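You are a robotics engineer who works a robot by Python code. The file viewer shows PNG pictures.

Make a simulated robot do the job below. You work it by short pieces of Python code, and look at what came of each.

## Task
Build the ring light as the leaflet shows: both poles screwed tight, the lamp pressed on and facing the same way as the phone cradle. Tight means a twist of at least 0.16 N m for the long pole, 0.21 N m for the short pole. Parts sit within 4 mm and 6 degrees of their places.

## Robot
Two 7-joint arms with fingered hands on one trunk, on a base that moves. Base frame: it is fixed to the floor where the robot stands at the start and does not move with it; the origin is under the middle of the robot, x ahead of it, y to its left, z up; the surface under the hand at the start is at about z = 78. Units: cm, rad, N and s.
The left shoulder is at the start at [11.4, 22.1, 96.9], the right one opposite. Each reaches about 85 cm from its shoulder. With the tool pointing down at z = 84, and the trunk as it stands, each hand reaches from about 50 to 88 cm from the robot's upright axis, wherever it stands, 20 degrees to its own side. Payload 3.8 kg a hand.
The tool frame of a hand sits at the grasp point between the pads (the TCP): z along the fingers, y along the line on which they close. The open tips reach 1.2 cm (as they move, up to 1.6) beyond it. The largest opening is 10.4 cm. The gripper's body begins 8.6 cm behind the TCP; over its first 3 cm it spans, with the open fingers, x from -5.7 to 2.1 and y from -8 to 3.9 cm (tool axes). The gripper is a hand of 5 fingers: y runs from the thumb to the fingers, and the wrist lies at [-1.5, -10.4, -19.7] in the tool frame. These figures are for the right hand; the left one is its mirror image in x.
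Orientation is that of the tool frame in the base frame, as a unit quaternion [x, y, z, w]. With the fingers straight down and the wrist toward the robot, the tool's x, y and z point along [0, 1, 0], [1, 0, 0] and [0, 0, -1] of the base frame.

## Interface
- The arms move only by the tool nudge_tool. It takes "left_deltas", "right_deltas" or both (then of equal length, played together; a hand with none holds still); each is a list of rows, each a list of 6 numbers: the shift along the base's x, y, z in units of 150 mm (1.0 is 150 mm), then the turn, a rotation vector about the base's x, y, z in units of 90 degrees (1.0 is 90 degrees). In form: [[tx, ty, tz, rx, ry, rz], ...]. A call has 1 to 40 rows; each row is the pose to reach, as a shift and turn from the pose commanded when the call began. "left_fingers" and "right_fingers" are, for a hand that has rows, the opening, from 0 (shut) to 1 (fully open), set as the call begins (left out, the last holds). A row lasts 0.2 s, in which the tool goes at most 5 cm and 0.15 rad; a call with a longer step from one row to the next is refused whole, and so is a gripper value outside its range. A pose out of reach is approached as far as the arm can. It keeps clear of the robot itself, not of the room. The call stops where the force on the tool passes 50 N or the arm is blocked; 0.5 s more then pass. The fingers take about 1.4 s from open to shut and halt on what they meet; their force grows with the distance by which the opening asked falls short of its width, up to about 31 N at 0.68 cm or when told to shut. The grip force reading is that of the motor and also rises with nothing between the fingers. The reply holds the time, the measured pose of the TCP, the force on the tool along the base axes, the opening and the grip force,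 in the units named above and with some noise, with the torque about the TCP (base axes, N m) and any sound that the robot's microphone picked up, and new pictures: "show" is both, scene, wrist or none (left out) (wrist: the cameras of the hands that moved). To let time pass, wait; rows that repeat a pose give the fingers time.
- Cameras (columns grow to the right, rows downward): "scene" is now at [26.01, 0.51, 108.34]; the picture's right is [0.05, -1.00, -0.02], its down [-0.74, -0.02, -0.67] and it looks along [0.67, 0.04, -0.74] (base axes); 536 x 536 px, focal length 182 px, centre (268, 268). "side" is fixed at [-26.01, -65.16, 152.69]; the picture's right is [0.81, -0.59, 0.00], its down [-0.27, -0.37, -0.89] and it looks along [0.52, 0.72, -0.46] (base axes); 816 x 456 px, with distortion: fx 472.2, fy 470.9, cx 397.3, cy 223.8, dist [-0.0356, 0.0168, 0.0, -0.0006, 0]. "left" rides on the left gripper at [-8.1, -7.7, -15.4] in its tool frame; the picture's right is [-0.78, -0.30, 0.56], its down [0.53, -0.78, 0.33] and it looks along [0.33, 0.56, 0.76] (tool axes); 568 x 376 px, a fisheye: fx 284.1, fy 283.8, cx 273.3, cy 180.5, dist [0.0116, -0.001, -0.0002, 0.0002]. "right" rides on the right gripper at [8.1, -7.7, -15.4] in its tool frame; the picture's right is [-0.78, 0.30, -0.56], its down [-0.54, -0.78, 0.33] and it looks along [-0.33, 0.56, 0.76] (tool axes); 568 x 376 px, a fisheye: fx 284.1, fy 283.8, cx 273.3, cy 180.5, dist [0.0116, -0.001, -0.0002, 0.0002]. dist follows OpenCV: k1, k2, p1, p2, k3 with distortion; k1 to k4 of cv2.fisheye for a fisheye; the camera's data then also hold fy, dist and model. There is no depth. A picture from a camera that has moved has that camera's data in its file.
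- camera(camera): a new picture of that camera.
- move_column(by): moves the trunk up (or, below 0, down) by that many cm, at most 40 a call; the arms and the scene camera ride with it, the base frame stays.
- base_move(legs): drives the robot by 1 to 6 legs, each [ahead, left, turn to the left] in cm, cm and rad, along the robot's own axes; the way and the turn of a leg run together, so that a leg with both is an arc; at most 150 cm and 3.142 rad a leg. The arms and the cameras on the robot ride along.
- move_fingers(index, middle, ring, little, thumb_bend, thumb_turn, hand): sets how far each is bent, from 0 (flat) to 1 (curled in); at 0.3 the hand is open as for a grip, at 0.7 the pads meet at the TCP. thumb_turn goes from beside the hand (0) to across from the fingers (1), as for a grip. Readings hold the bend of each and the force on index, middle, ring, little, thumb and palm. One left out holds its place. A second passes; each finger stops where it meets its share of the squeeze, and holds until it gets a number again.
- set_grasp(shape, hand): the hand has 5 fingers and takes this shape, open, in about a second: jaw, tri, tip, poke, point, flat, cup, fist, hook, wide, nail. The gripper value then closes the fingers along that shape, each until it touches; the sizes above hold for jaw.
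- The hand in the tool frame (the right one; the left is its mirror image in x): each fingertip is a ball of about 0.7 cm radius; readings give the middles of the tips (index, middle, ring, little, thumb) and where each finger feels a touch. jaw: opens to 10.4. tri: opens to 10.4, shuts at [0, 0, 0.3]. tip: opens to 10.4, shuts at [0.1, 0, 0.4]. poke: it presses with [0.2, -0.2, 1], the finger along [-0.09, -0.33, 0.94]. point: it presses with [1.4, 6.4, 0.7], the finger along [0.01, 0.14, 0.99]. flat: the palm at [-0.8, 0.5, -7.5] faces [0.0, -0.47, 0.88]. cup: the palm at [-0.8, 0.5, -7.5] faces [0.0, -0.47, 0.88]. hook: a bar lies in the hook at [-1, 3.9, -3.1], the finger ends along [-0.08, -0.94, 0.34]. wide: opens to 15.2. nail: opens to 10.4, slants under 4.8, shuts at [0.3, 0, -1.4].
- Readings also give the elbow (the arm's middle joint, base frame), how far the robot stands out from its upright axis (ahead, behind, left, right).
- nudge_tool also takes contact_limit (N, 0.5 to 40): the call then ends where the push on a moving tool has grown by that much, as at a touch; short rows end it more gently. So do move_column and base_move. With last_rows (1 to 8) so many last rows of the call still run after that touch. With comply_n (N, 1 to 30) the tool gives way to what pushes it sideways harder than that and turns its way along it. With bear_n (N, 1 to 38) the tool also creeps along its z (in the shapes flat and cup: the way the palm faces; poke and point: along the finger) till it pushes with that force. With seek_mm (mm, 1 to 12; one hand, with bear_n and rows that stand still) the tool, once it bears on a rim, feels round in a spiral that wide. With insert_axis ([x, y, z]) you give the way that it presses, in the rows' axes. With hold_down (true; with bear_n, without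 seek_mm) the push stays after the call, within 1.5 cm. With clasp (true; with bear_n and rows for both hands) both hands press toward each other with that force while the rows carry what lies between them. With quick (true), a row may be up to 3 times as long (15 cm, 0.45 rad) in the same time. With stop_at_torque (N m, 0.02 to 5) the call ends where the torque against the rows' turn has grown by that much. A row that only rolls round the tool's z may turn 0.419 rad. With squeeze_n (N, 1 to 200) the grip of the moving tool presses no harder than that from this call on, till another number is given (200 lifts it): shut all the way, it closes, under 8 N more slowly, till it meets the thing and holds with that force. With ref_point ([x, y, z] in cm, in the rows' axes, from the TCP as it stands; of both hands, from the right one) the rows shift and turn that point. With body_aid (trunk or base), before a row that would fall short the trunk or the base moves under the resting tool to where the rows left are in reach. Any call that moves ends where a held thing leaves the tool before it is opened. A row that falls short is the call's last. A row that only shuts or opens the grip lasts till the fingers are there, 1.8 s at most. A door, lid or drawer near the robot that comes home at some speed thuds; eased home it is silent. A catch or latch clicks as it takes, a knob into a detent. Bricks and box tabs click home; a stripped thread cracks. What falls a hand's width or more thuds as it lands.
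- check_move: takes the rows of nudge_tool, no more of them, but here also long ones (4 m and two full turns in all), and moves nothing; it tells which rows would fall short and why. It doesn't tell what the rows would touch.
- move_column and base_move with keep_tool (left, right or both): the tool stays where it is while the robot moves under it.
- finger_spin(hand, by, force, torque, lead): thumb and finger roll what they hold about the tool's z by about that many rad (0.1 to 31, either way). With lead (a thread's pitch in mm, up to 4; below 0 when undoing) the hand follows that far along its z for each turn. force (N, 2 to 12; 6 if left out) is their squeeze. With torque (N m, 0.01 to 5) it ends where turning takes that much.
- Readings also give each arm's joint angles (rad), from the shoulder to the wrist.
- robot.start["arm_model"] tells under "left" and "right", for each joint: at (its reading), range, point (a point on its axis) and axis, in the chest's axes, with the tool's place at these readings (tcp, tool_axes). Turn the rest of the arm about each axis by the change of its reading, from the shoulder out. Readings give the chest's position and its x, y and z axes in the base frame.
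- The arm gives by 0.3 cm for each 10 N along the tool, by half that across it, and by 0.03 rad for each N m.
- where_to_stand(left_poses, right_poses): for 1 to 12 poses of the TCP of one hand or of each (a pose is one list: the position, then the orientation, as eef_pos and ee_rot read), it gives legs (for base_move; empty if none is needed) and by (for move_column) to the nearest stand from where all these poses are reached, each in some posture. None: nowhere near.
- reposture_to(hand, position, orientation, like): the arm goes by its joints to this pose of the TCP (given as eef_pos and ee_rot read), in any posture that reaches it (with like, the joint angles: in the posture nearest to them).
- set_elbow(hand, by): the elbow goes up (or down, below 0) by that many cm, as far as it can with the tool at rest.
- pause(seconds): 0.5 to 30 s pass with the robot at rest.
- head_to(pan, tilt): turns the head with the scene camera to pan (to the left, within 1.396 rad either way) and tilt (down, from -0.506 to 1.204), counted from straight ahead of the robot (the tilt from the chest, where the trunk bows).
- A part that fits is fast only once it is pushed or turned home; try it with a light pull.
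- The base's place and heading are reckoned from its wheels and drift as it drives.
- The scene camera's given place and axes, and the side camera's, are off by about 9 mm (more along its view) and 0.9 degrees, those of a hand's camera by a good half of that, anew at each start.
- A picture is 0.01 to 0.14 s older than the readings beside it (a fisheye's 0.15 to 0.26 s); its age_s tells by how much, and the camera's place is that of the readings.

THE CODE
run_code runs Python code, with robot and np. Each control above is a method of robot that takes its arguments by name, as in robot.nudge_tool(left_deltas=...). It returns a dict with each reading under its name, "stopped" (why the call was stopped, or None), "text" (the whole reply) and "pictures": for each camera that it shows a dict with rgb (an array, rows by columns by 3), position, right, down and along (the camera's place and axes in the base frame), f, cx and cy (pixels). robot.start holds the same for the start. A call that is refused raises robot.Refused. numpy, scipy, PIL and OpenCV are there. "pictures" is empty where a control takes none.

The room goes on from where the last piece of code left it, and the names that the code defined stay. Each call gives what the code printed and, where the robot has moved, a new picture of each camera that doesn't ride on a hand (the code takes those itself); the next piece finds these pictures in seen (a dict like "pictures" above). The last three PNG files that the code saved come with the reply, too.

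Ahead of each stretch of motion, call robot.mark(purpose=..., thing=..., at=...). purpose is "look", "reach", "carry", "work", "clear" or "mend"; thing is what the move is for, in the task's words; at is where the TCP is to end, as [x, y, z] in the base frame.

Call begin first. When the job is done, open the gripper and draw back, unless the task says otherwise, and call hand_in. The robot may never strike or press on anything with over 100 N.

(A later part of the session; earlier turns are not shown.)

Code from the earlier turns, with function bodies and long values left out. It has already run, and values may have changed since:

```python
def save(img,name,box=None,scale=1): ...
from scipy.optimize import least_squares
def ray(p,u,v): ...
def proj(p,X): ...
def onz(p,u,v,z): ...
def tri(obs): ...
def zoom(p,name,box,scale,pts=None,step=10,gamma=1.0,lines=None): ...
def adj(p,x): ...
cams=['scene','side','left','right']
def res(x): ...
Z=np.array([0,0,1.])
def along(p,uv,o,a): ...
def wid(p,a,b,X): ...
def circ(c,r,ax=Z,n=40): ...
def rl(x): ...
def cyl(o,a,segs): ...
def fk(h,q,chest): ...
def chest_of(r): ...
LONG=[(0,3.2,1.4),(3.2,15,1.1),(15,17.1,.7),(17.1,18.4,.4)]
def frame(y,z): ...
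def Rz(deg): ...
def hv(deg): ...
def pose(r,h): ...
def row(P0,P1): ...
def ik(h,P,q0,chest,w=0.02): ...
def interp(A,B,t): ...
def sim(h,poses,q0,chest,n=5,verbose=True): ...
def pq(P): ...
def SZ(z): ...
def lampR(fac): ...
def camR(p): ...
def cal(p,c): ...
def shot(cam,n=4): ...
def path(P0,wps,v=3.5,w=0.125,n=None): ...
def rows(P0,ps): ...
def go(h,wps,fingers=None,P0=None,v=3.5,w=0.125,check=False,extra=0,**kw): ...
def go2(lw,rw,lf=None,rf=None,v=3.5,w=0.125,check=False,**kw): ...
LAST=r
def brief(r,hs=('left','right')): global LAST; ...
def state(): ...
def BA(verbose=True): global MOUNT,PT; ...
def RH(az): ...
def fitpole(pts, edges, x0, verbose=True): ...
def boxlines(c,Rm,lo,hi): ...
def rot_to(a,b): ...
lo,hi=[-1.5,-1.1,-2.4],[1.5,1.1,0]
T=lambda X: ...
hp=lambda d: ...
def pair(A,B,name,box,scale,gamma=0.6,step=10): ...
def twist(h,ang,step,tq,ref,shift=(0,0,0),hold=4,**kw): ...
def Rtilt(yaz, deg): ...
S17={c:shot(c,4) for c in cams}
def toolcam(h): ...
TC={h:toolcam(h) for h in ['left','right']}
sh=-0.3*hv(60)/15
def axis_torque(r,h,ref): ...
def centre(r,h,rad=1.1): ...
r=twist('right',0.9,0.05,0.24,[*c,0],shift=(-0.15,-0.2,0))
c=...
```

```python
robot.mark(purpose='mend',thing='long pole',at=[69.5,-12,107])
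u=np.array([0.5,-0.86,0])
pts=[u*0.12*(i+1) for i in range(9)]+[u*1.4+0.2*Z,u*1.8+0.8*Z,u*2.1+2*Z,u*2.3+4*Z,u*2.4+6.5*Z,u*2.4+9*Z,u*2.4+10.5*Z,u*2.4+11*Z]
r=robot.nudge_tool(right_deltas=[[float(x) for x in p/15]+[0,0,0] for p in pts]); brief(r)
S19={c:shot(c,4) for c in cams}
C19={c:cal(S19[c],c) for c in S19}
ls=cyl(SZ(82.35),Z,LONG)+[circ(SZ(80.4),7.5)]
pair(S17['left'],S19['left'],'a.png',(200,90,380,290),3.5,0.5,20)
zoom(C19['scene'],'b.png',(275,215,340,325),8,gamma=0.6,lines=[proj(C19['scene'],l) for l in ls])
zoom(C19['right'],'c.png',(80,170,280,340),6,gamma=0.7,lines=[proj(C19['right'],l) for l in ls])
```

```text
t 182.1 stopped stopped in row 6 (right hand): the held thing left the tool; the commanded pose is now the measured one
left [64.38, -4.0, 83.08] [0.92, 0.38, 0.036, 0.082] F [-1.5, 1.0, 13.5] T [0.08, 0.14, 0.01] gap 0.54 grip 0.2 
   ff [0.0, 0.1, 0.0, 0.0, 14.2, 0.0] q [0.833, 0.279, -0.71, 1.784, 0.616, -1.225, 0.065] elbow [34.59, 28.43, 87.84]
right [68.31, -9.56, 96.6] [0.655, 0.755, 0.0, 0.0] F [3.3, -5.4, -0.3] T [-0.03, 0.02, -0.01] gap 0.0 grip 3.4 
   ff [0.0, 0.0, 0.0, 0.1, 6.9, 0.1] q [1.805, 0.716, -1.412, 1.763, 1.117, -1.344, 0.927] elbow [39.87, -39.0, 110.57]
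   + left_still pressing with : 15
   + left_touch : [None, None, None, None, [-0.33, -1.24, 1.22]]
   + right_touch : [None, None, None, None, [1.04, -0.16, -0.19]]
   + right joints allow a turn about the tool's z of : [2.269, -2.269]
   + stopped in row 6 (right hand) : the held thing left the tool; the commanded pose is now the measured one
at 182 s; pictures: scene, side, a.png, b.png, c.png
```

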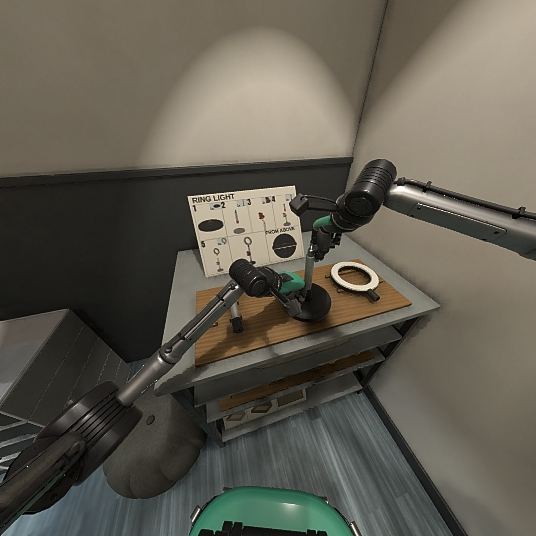

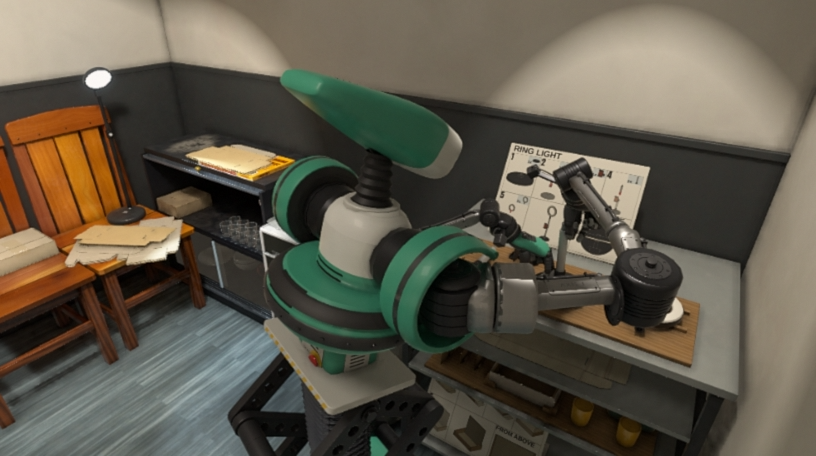

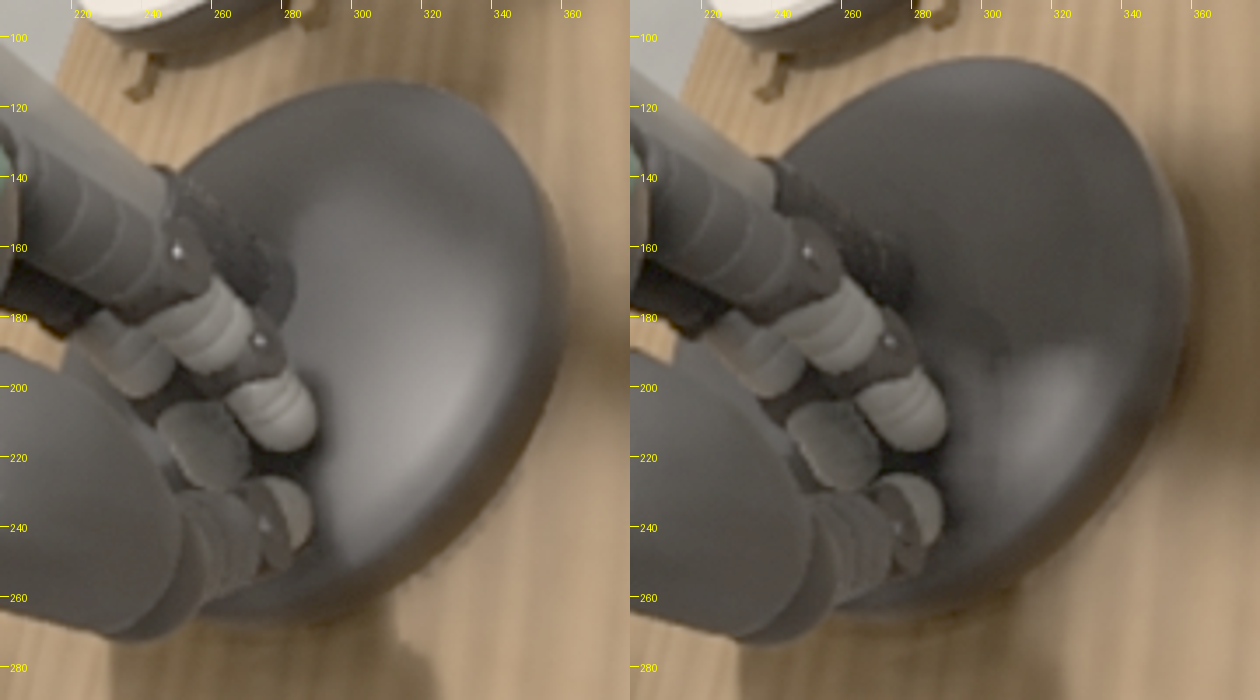

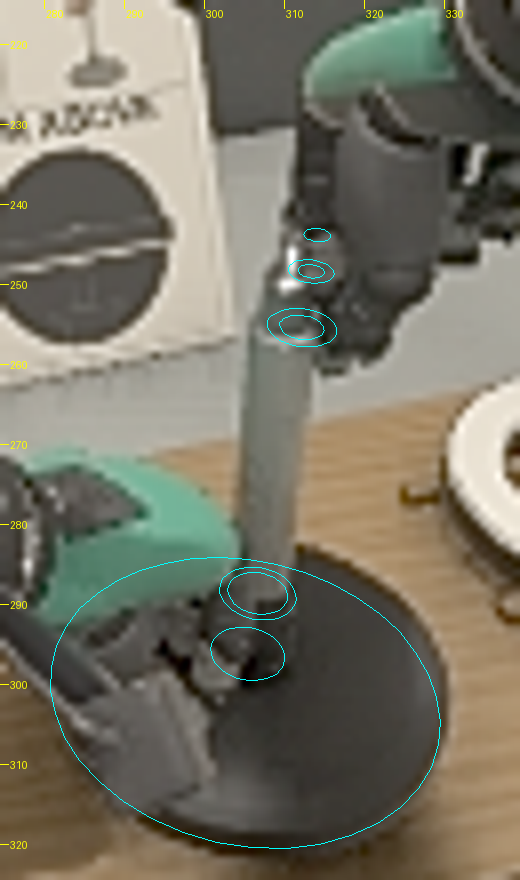

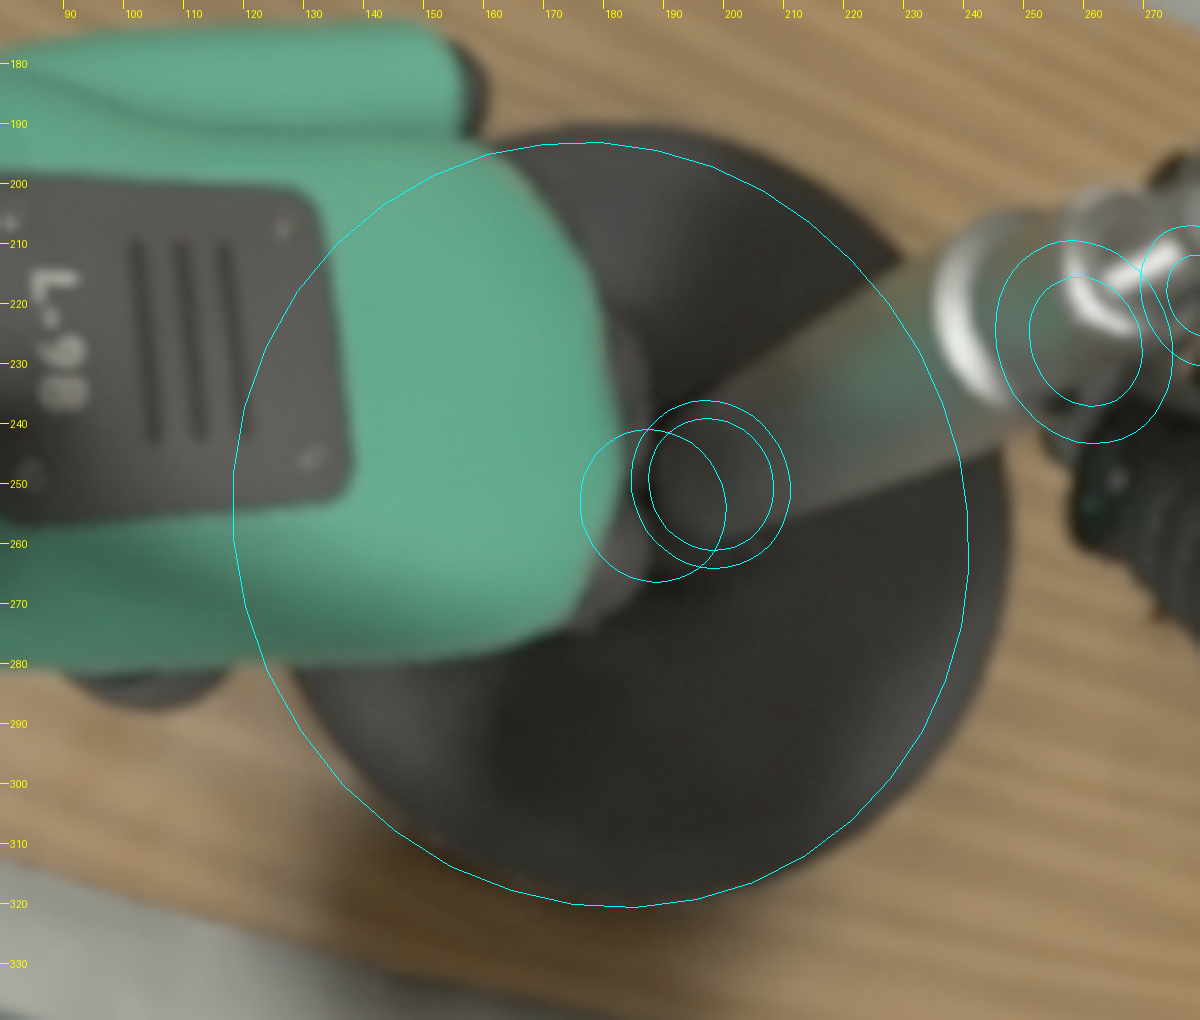

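```python
u=np.array([0.35,-0.94,0])
pts=[u*0.13*(i+1) for i in range(11)]+[u*1.7+0.2*Z,u*2.1+0.8*Z,u*2.4+2*Z,u*2.5+4*Z,u*2.5+6.5*Z,u*2.5+9*Z,u*2.5+10.5*Z,u*2.5+11*Z]
r=robot.nudge_tool(right_deltas=[[float(x) for x in p/15]+[0,0,0] for p in pts]); brief(r)
S19={c:shot(c,4) for c in cams}
C19={c:cal(S19[c],c) for c in S19}
pair(S17['left'],S19['left'],'a.png',(200,90,380,290),3.5,0.5,20)
zoom(C19['scene'],'b.png',(275,215,340,325),8,gamma=0.6,lines=[proj(C19['scene'],l) for l in ls])
zoom(C19['right'],'c.png',(80,170,280,340),6,gamma=0.7,lines=[proj(C19['right'],l) for l in ls])
```

```text
t 186.4 stopped None
left [64.56, -4.18, 82.95] [0.92, 0.381, 0.038, 0.085] F [4.3, -1.0, 15.9] T [0.03, 0.07, 0.0] gap 0.55 grip 0.1 
   ff [0.0, 0.0, 0.0, 0.0, 15.7, 0.0] q [0.834, 0.278, -0.71, 1.782, 0.613, -1.218, 0.063] elbow [34.52, 28.23, 87.32]
right [69.13, -11.71, 107.73] [0.654, 0.756, 0.0, 0.0] F [0.4, -0.2, -0.5] T [0.0, 0.0, 0.02] gap 0.9 grip 0.0 
   ff [0.0, 0.0, 0.0, 0.0, 0.0, 0.0] q [1.969, 0.681, -1.304, 1.607, 1.283, -1.492, 0.763] elbow [39.95, -38.33, 114.72]
   + left_still pressing with : 15
   + left_touch : [None, None, None, None, [-0.43, -1.21, 1.1]]
   + right joints allow a turn about the tool's z of : [1.92, -1.92]
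at 186 s; pictures: scene, side, a.png, b.png, c.png
```

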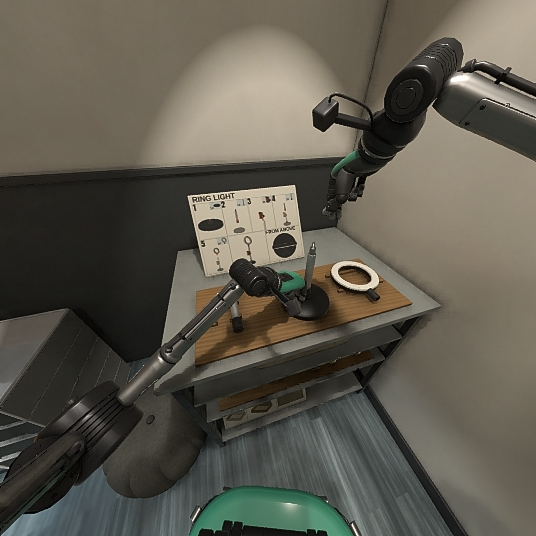

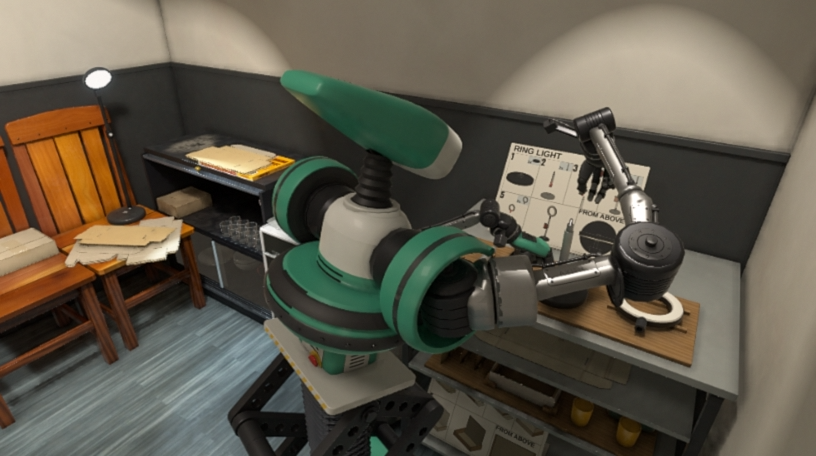

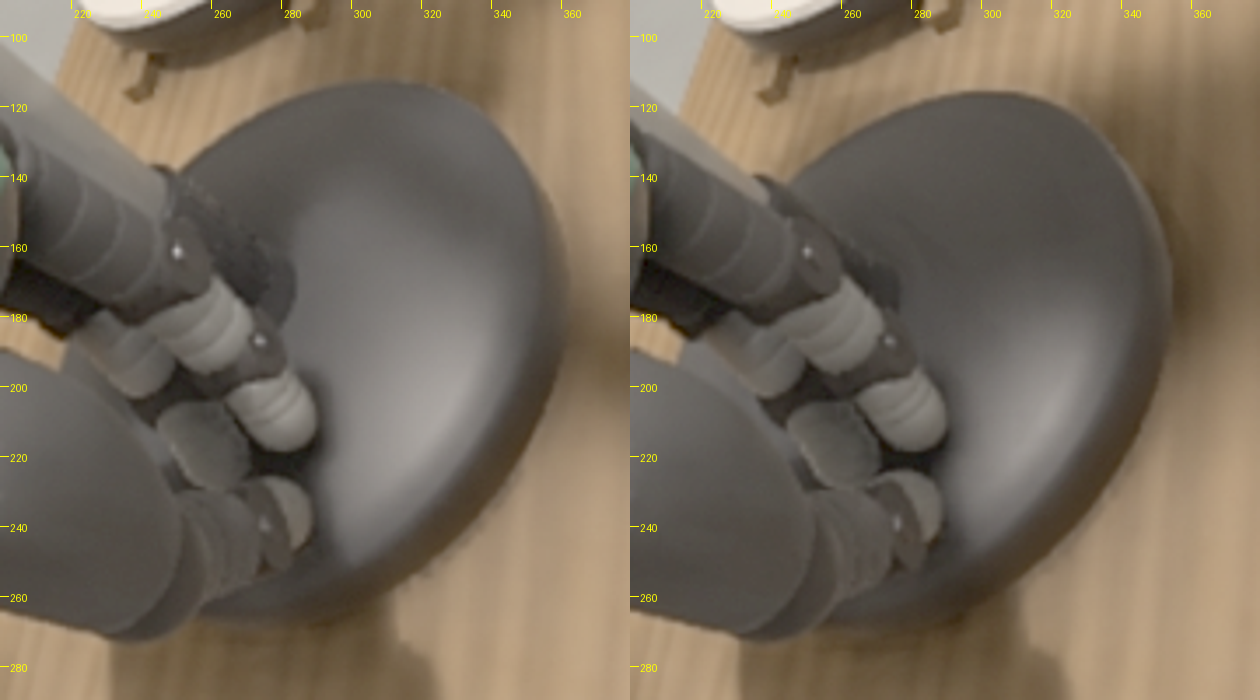

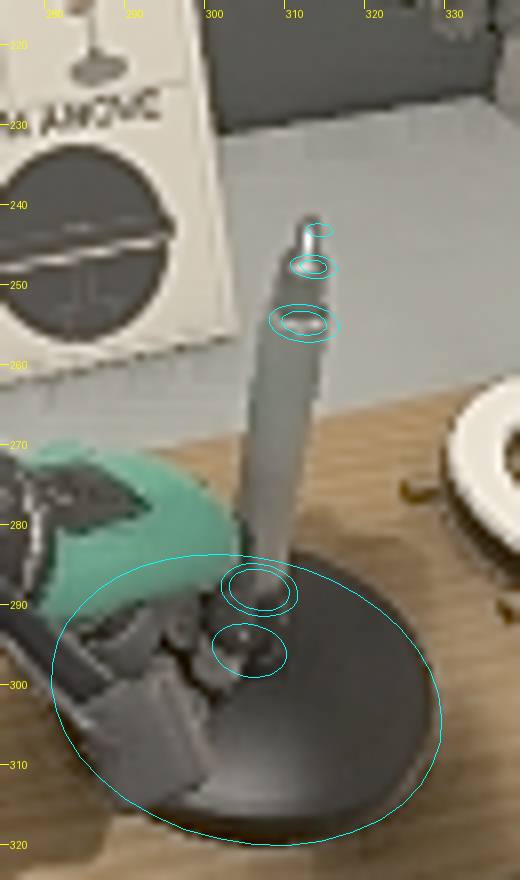

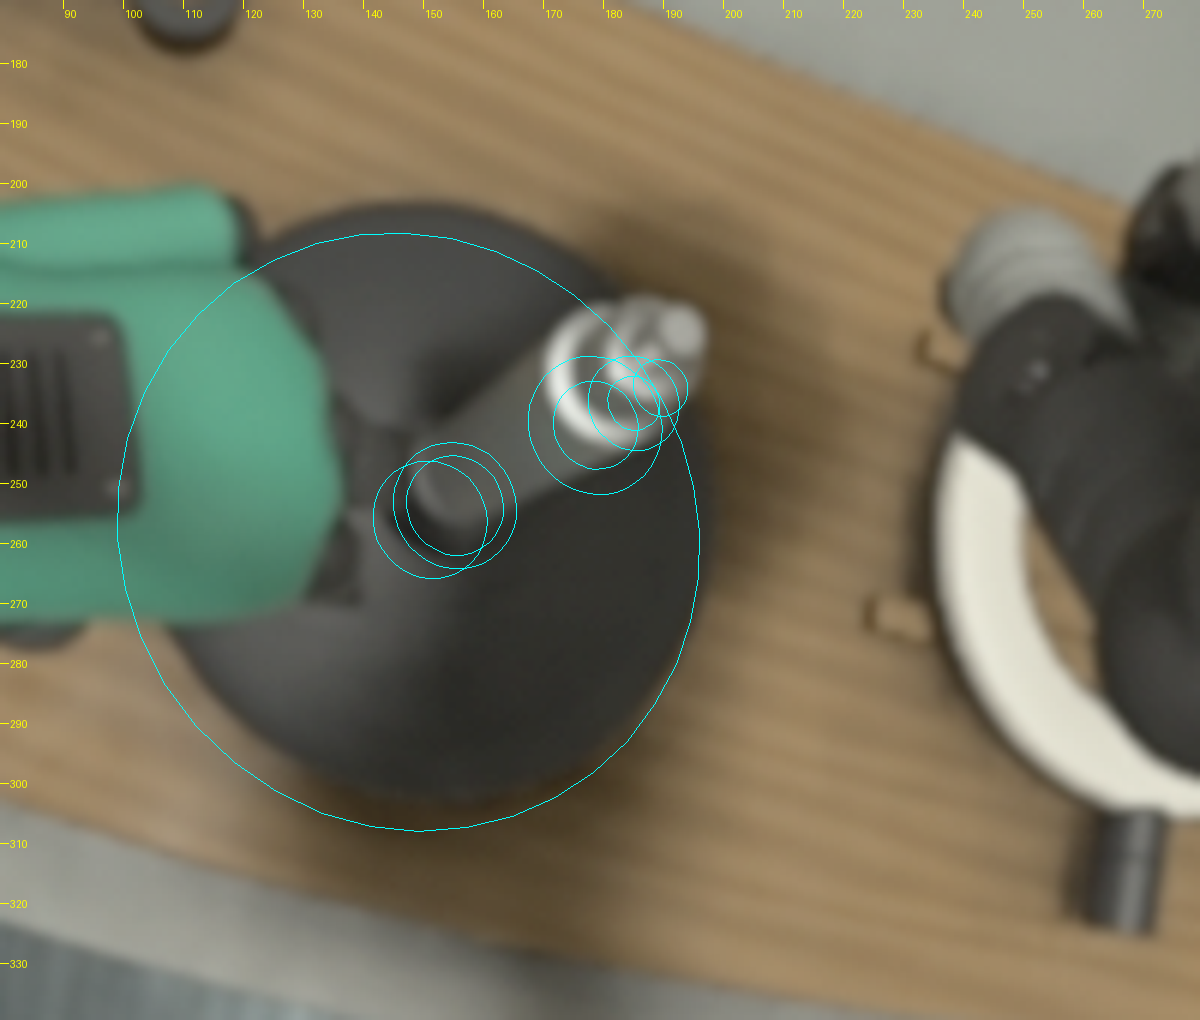

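```python
X,e=tri([(C19['right'],193,225),(C19['scene'],313.5,242.3)]); print(X,e)
ST=np.array([X[0]-0.1,X[1],83.8])
def camlow(h,ps):
    out=[]
    B=np.concatenate(boxlines(TC[h]['position'],camR(TC[h]),lo,hi))
    for p,Rm in ps:
        Bt=B@Rm.T+p; out.append(Bt[Bt[:,2].argmin()])
    out=np.array(out); return out[out[:,2].argmin()]
P0=state()['left']; al=10
pre=(SZ(94.6)-4.5*hv(al),RH(al))
wps=[(P0[0]+2.0*Z+0.7*hv(135),P0[1]),(SZ(90.5)+7.5*hv(150),interp(P0,pre,0.35)[1]),(SZ(94)+6.5*hv(175),interp(P0,pre,0.78)[1]),pre]
print(camlow('left',path(P0,wps,2.5,0.11)))
go('left',wps,check=True,v=2.5,w=0.11)
robot.mark(purpose='reach',thing='long pole',at=[float(x) for x in SZ(94.6)+1.8*hv(al)])
r=go('left',wps,v=2.5,w=0.11)
S20={c:shot(c,4) for c in cams}
C20={c:cal(S20[c],c) for c in S20}
ls=cyl(SZ(82.35),Z,LONG)+[circ(SZ(80.4),7.5)]
zoom(C20['left'],'a.png',(160,60,460,330),4,gamma=0.5,step=20,lines=[proj(C20['left'],l) for l in ls])
zoom(C20['right'],'c.png',(80,170,280,340),5,gamma=0.7,lines=[proj(C20['right'],l) for l in ls])
```

```text
[ 69.224  -8.081 100.498] [0.05, 0.05]
[46.288 -2.709 83.824]
18 every row is in reach
left fingertips at the last pose, as now bent (base frame): [[65.1, -9.5, 92.8], [65.1, -9.5, 94.6], [58.9, -9.0, 96.2], [58.3, -9.1, 97.3], [64.7, -7.8, 93.7]]
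t 190.4 stopped None
left [64.6, -8.72, 93.74] [0.706, 0.064, 0.702, -0.067] F [-0.5, -0.3, -0.6] T [-0.01, -0.03, 0.03] gap 0.42 grip 0.0 
   ff [0.1, 0.1, 0.0, 0.0, 0.0, 0.0] q [1.054, 0.372, -1.354, 1.976, -0.531, -1.021, -0.209] elbow [37.56, 30.14, 91.4]
   + left joints allow a turn about the tool's z of : [2.618, -2.269]
at 190 s; pictures: scene, side, a.png, c.png
```

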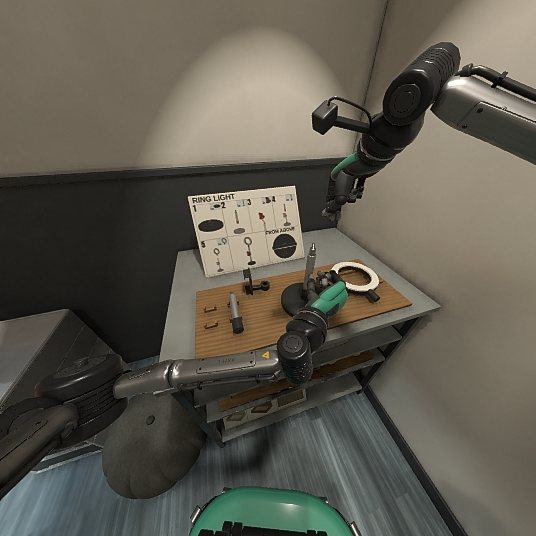

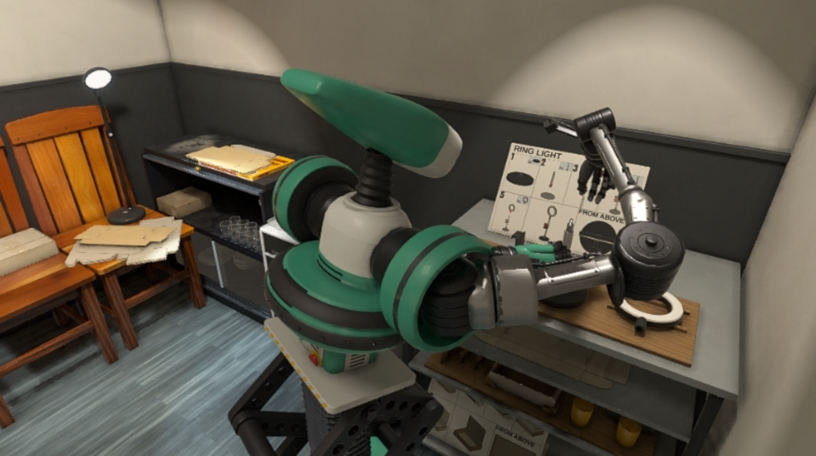

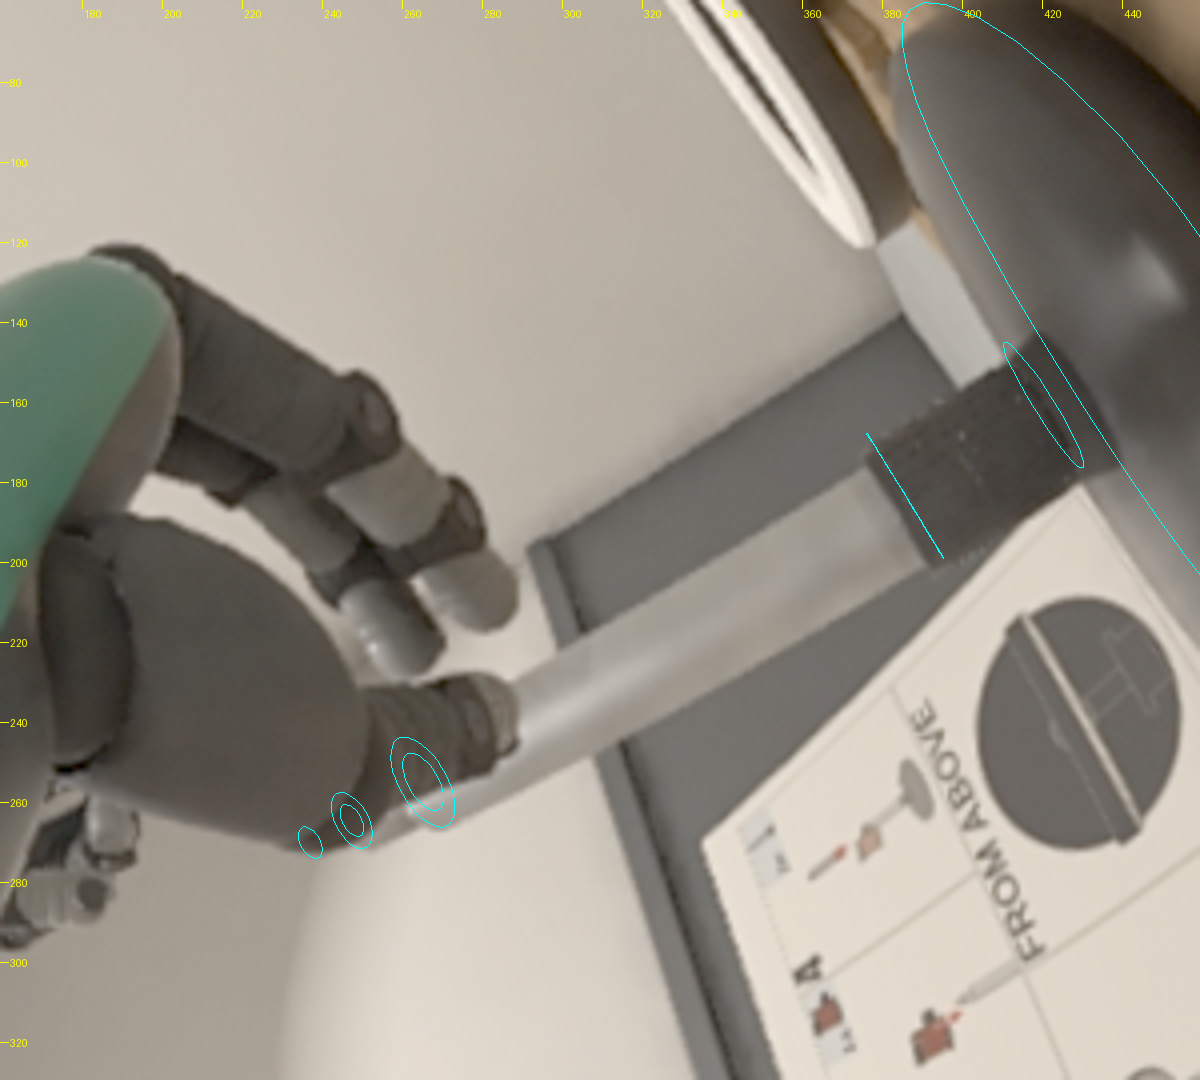

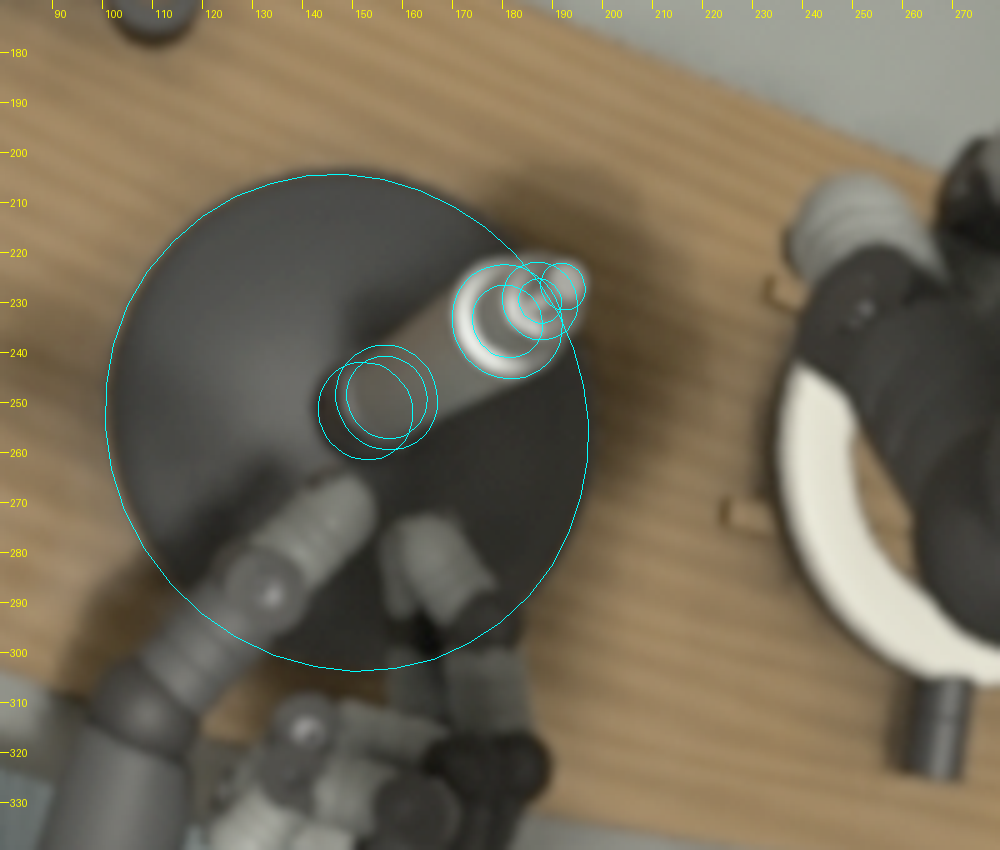

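```python
ST=np.array([69.22,-7.93,83.8])
P0=state()['left']; tg=(SZ(94.0)+1.75*hv(al)-0.1*hv(al-90),RH(al))
ps=[P0]+path(P0,[tg],1.3,0.1)
r=robot.nudge_tool(left_deltas=rows(P0,ps),left_fingers=0.45); brief(r,('left',))
if r['stopped'] is None:
    r=robot.nudge_tool(left_deltas=[[0]*6]*8,left_fingers=0); brief(r,('left',)); print(r['left_fingertips'])
S21={c:shot(c,4) for c in ['left','right']}
zoom(S21['left'],'a.png',(200,60,460,280),4.5,gamma=0.45,step=20)
zoom(S21['right'],'c.png',(80,170,280,340),5,gamma=0.7)
```

```text
t 193.2 stopped None
left [70.96, -7.46, 94.09] [0.704, 0.066, 0.705, -0.061] F [-1.0, -0.7, 0.0] T [0.0, -0.02, -0.01] gap 4.56 grip 0.0 
   ff [0.0, 0.1, 0.1, 0.1, 0.1, 0.0] q [1.108, 0.375, -1.292, 1.808, -0.483, -0.843, -0.173] elbow [38.43, 30.13, 92.83]
   + left joints allow a turn about the tool's z of : [2.793, -2.094]
t 196.8 stopped None
left [71.19, -7.38, 93.95] [0.704, 0.066, 0.705, -0.06] F [3.3, 3.1, 0.7] T [-0.09, 0.01, -0.11] gap 0.12 grip 31.3 
   ff [14.6, 5.7, 0.0, 0.1, 17.0, 0.0] q [1.108, 0.379, -1.288, 1.805, -0.483, -0.838, -0.169] elbow [38.42, 30.19, 92.77]
   + left_mean force : [1.22, 1.23, 0.37]
   + left_touch : [[-0.97, 1.13, -1.83], [0.93, 0.93, -1.47], None, None, [-0.2, -0.87, -2.0]]
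   + right_mean force : [-0.04, -0.11, 0.11]
   + left joints allow a turn about the tool's z of : [2.793, -2.094]
[[-0.78, 0.41, 0.27], [0.93, -0.42, -0.06], [2.52, -0.48, -6.45], [3.68, -0.6, -7.05], [-0.06, -0.46, -0.03]]
at 197 s; pictures: scene, side, a.png, c.png
```

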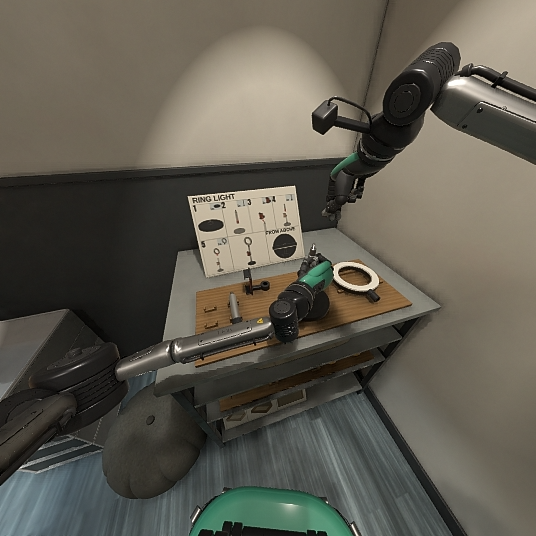

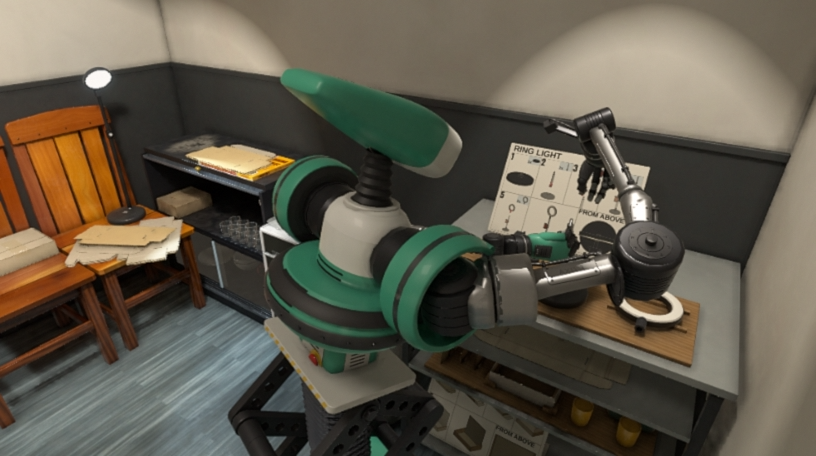

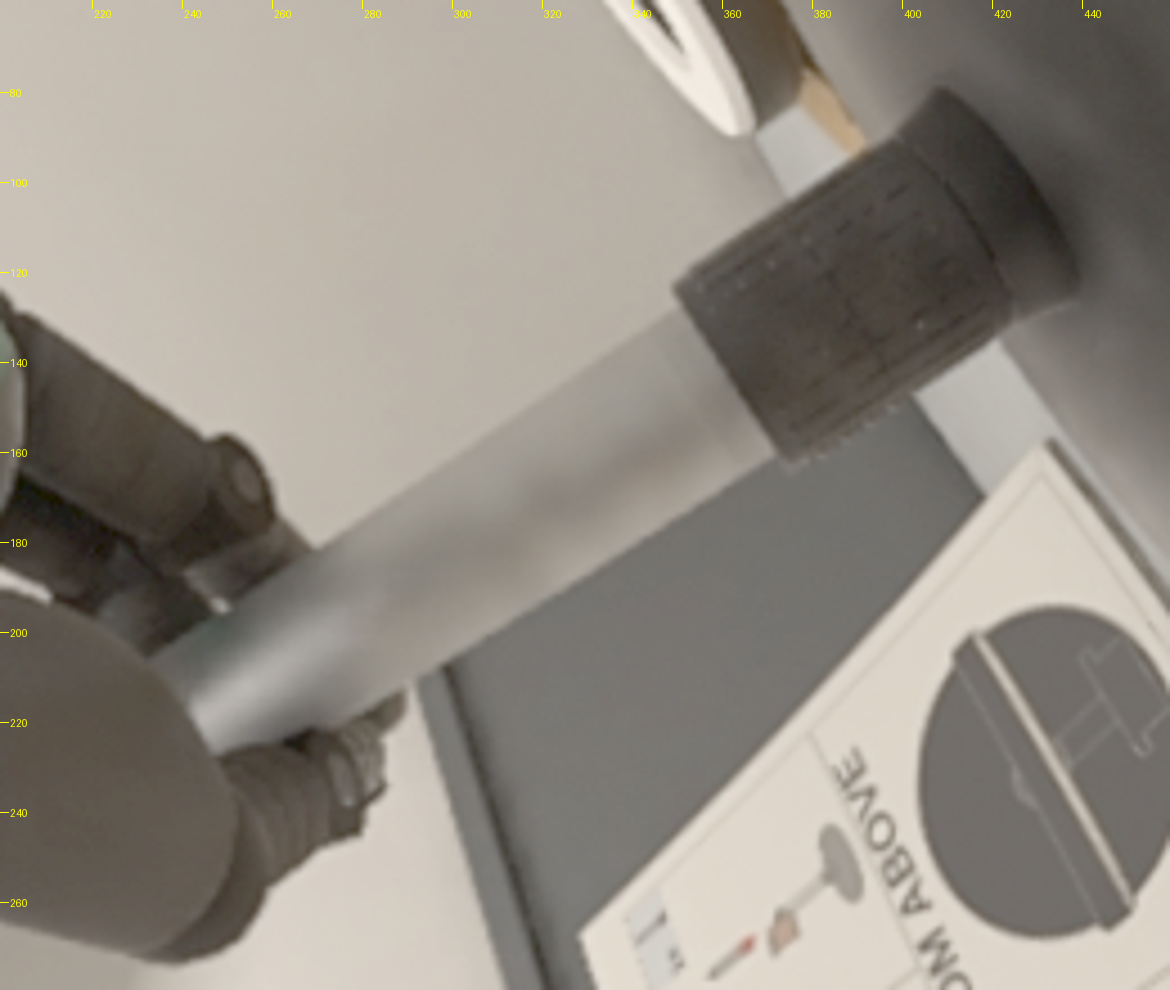

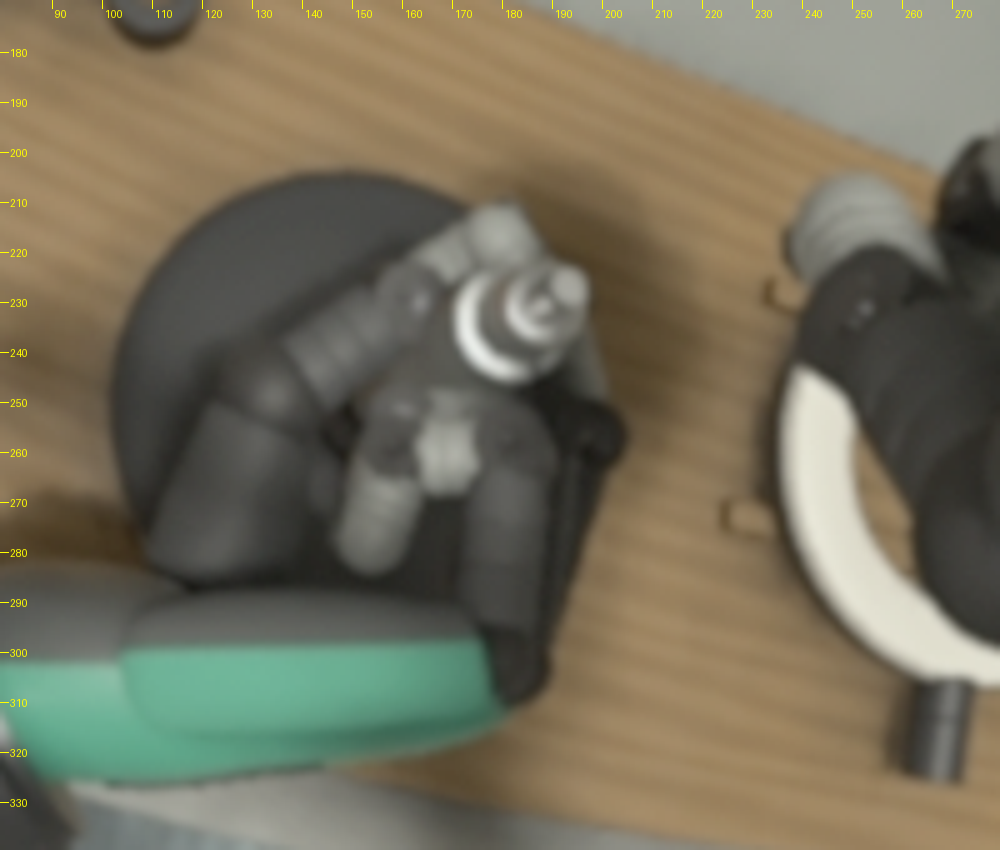

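```python
robot.mark(purpose='work',thing='long pole',at=[71.0,-8.6,94.0])
REF=[0,0.1,-2.0]
r=twist('left',0.54,0.03,0.26,REF,shift=(0.1,0.1,0),bear_n=8,insert_axis=[0,0,-1])
print('axis torque',axis_torque(r,'left',REF))
S22={c:shot(c,4) for c in ['left','right']}
pair(S21['left'],S22['left'],'a.png',(335,70,450,175),6,0.35)
pair(S21['right'],S22['right'],'c.png',(90,190,230,320),4.5)
```

```text
t 204.2 stopped None
left [71.21, -8.42, 93.95] [0.695, -0.124, 0.697, 0.127] F [5.7, 0.0, 7.7] T [0.02, 0.0, 0.08] gap 0.02 grip 30.2 
   ff [12.7, 4.3, 7.7, 0.1, 18.5, 0.1] q [1.204, 0.576, -1.295, 1.712, -0.375, -0.063, -0.096] elbow [37.96, 35.56, 96.02]
   + left_mean force : [6.84, -0.99, 7.57]
   + left_touch : [[-1.03, 1.24, -1.95], [0.95, 0.96, -1.68], [2.78, 0.45, -3.66], None, [-0.13, -0.87, -2.1]]
   + right_mean force : [0.1, 0.21, -0.2]
   + left joints allow a turn about the tool's z of : [4.014, -1.396]
turned [ 0.005 -0.003 -0.535] [[-0.9, 0.33, 0.13], [0.94, -0.48, 0.01], [2.53, -0.32, -6.46], [3.68, -0.6, -7.05], [-0.03, -0.46, -0.03]]
axis torque 0.10247193923260015
at 204 s; pictures: scene, side, a.png, c.png
```

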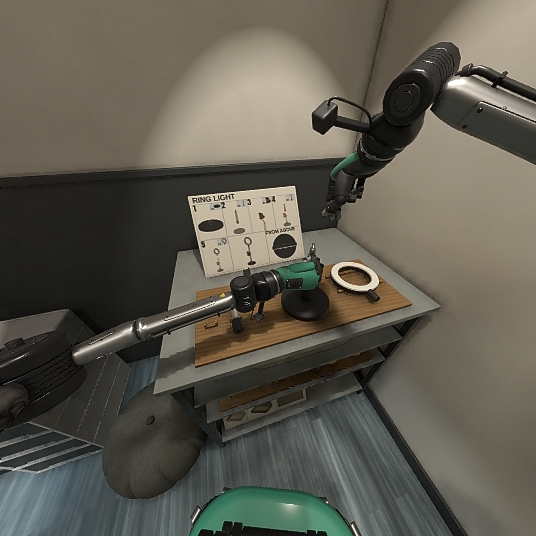

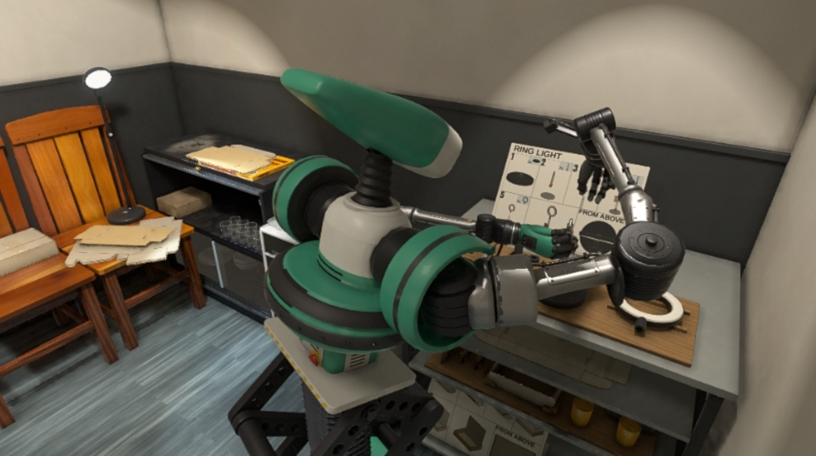

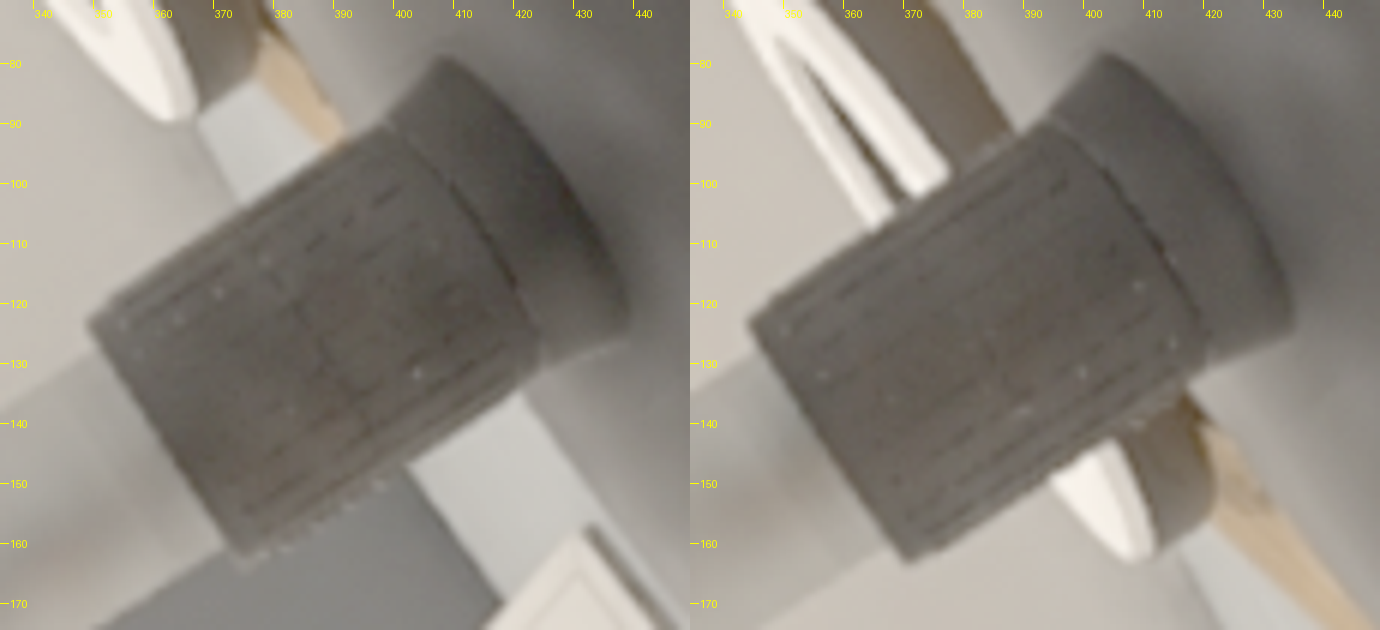

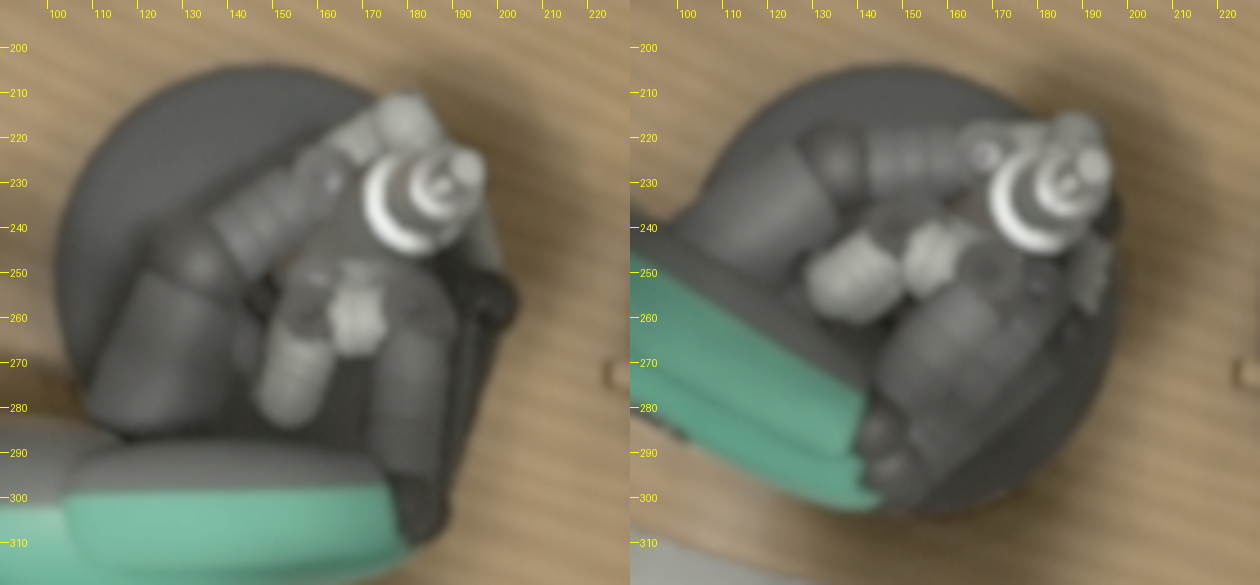

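```python
REF=[0,0.1,-2.3]
r=twist('left',0.48,0.03,0.14,REF,shift=(0.17,-0.03,0),bear_n=8,insert_axis=[0,0,-1])
print('axis torque',axis_torque(r,'left',REF))
S23={c:shot(c,6) for c in ['left','right']}
pair(S22['left'],S23['left'],'a.png',(335,70,450,175),6,0.35)
pair(S22['right'],S23['right'],'c.png',(90,190,230,320),4.5)
```

```text
t 205.6 stopped stopped in row 4 (left hand): the torque grew by the amount asked; the commanded pose is now the measured one
left [71.25, -8.67, 93.88] [0.685, -0.153, 0.695, 0.156] F [1.3, -1.0, 1.1] T [-0.05, -0.19, 0.17] gap 0.02 grip 30.7 
   ff [12.5, 3.7, 9.2, 0.0, 16.8, 0.0] q [1.206, 0.576, -1.278, 1.663, -0.377, 0.072, -0.098] elbow [37.96, 35.56, 96.02]
   + left_touch : [[-1.08, 1.16, -2.06], [0.89, 1.04, -1.62], [2.82, 0.55, -3.56], None, [-0.14, -0.9, -1.97]]
   + left joints allow a turn about the tool's z of : [4.014, -1.745]
   + stopped in row 4 (left hand) : the torque grew by the amount asked; the commanded pose is now the measured one
turned [-0.002 -0.011 -0.084] [[-0.9, 0.33, 0.13], [0.94, -0.48, 0.01], [2.53, -0.32, -6.46], [3.68, -0.6, -7.05], [-0.03, -0.46, -0.03]]
axis torque 0.16034518422592114
at 206 s; pictures: scene, side, a.png, c.png
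```

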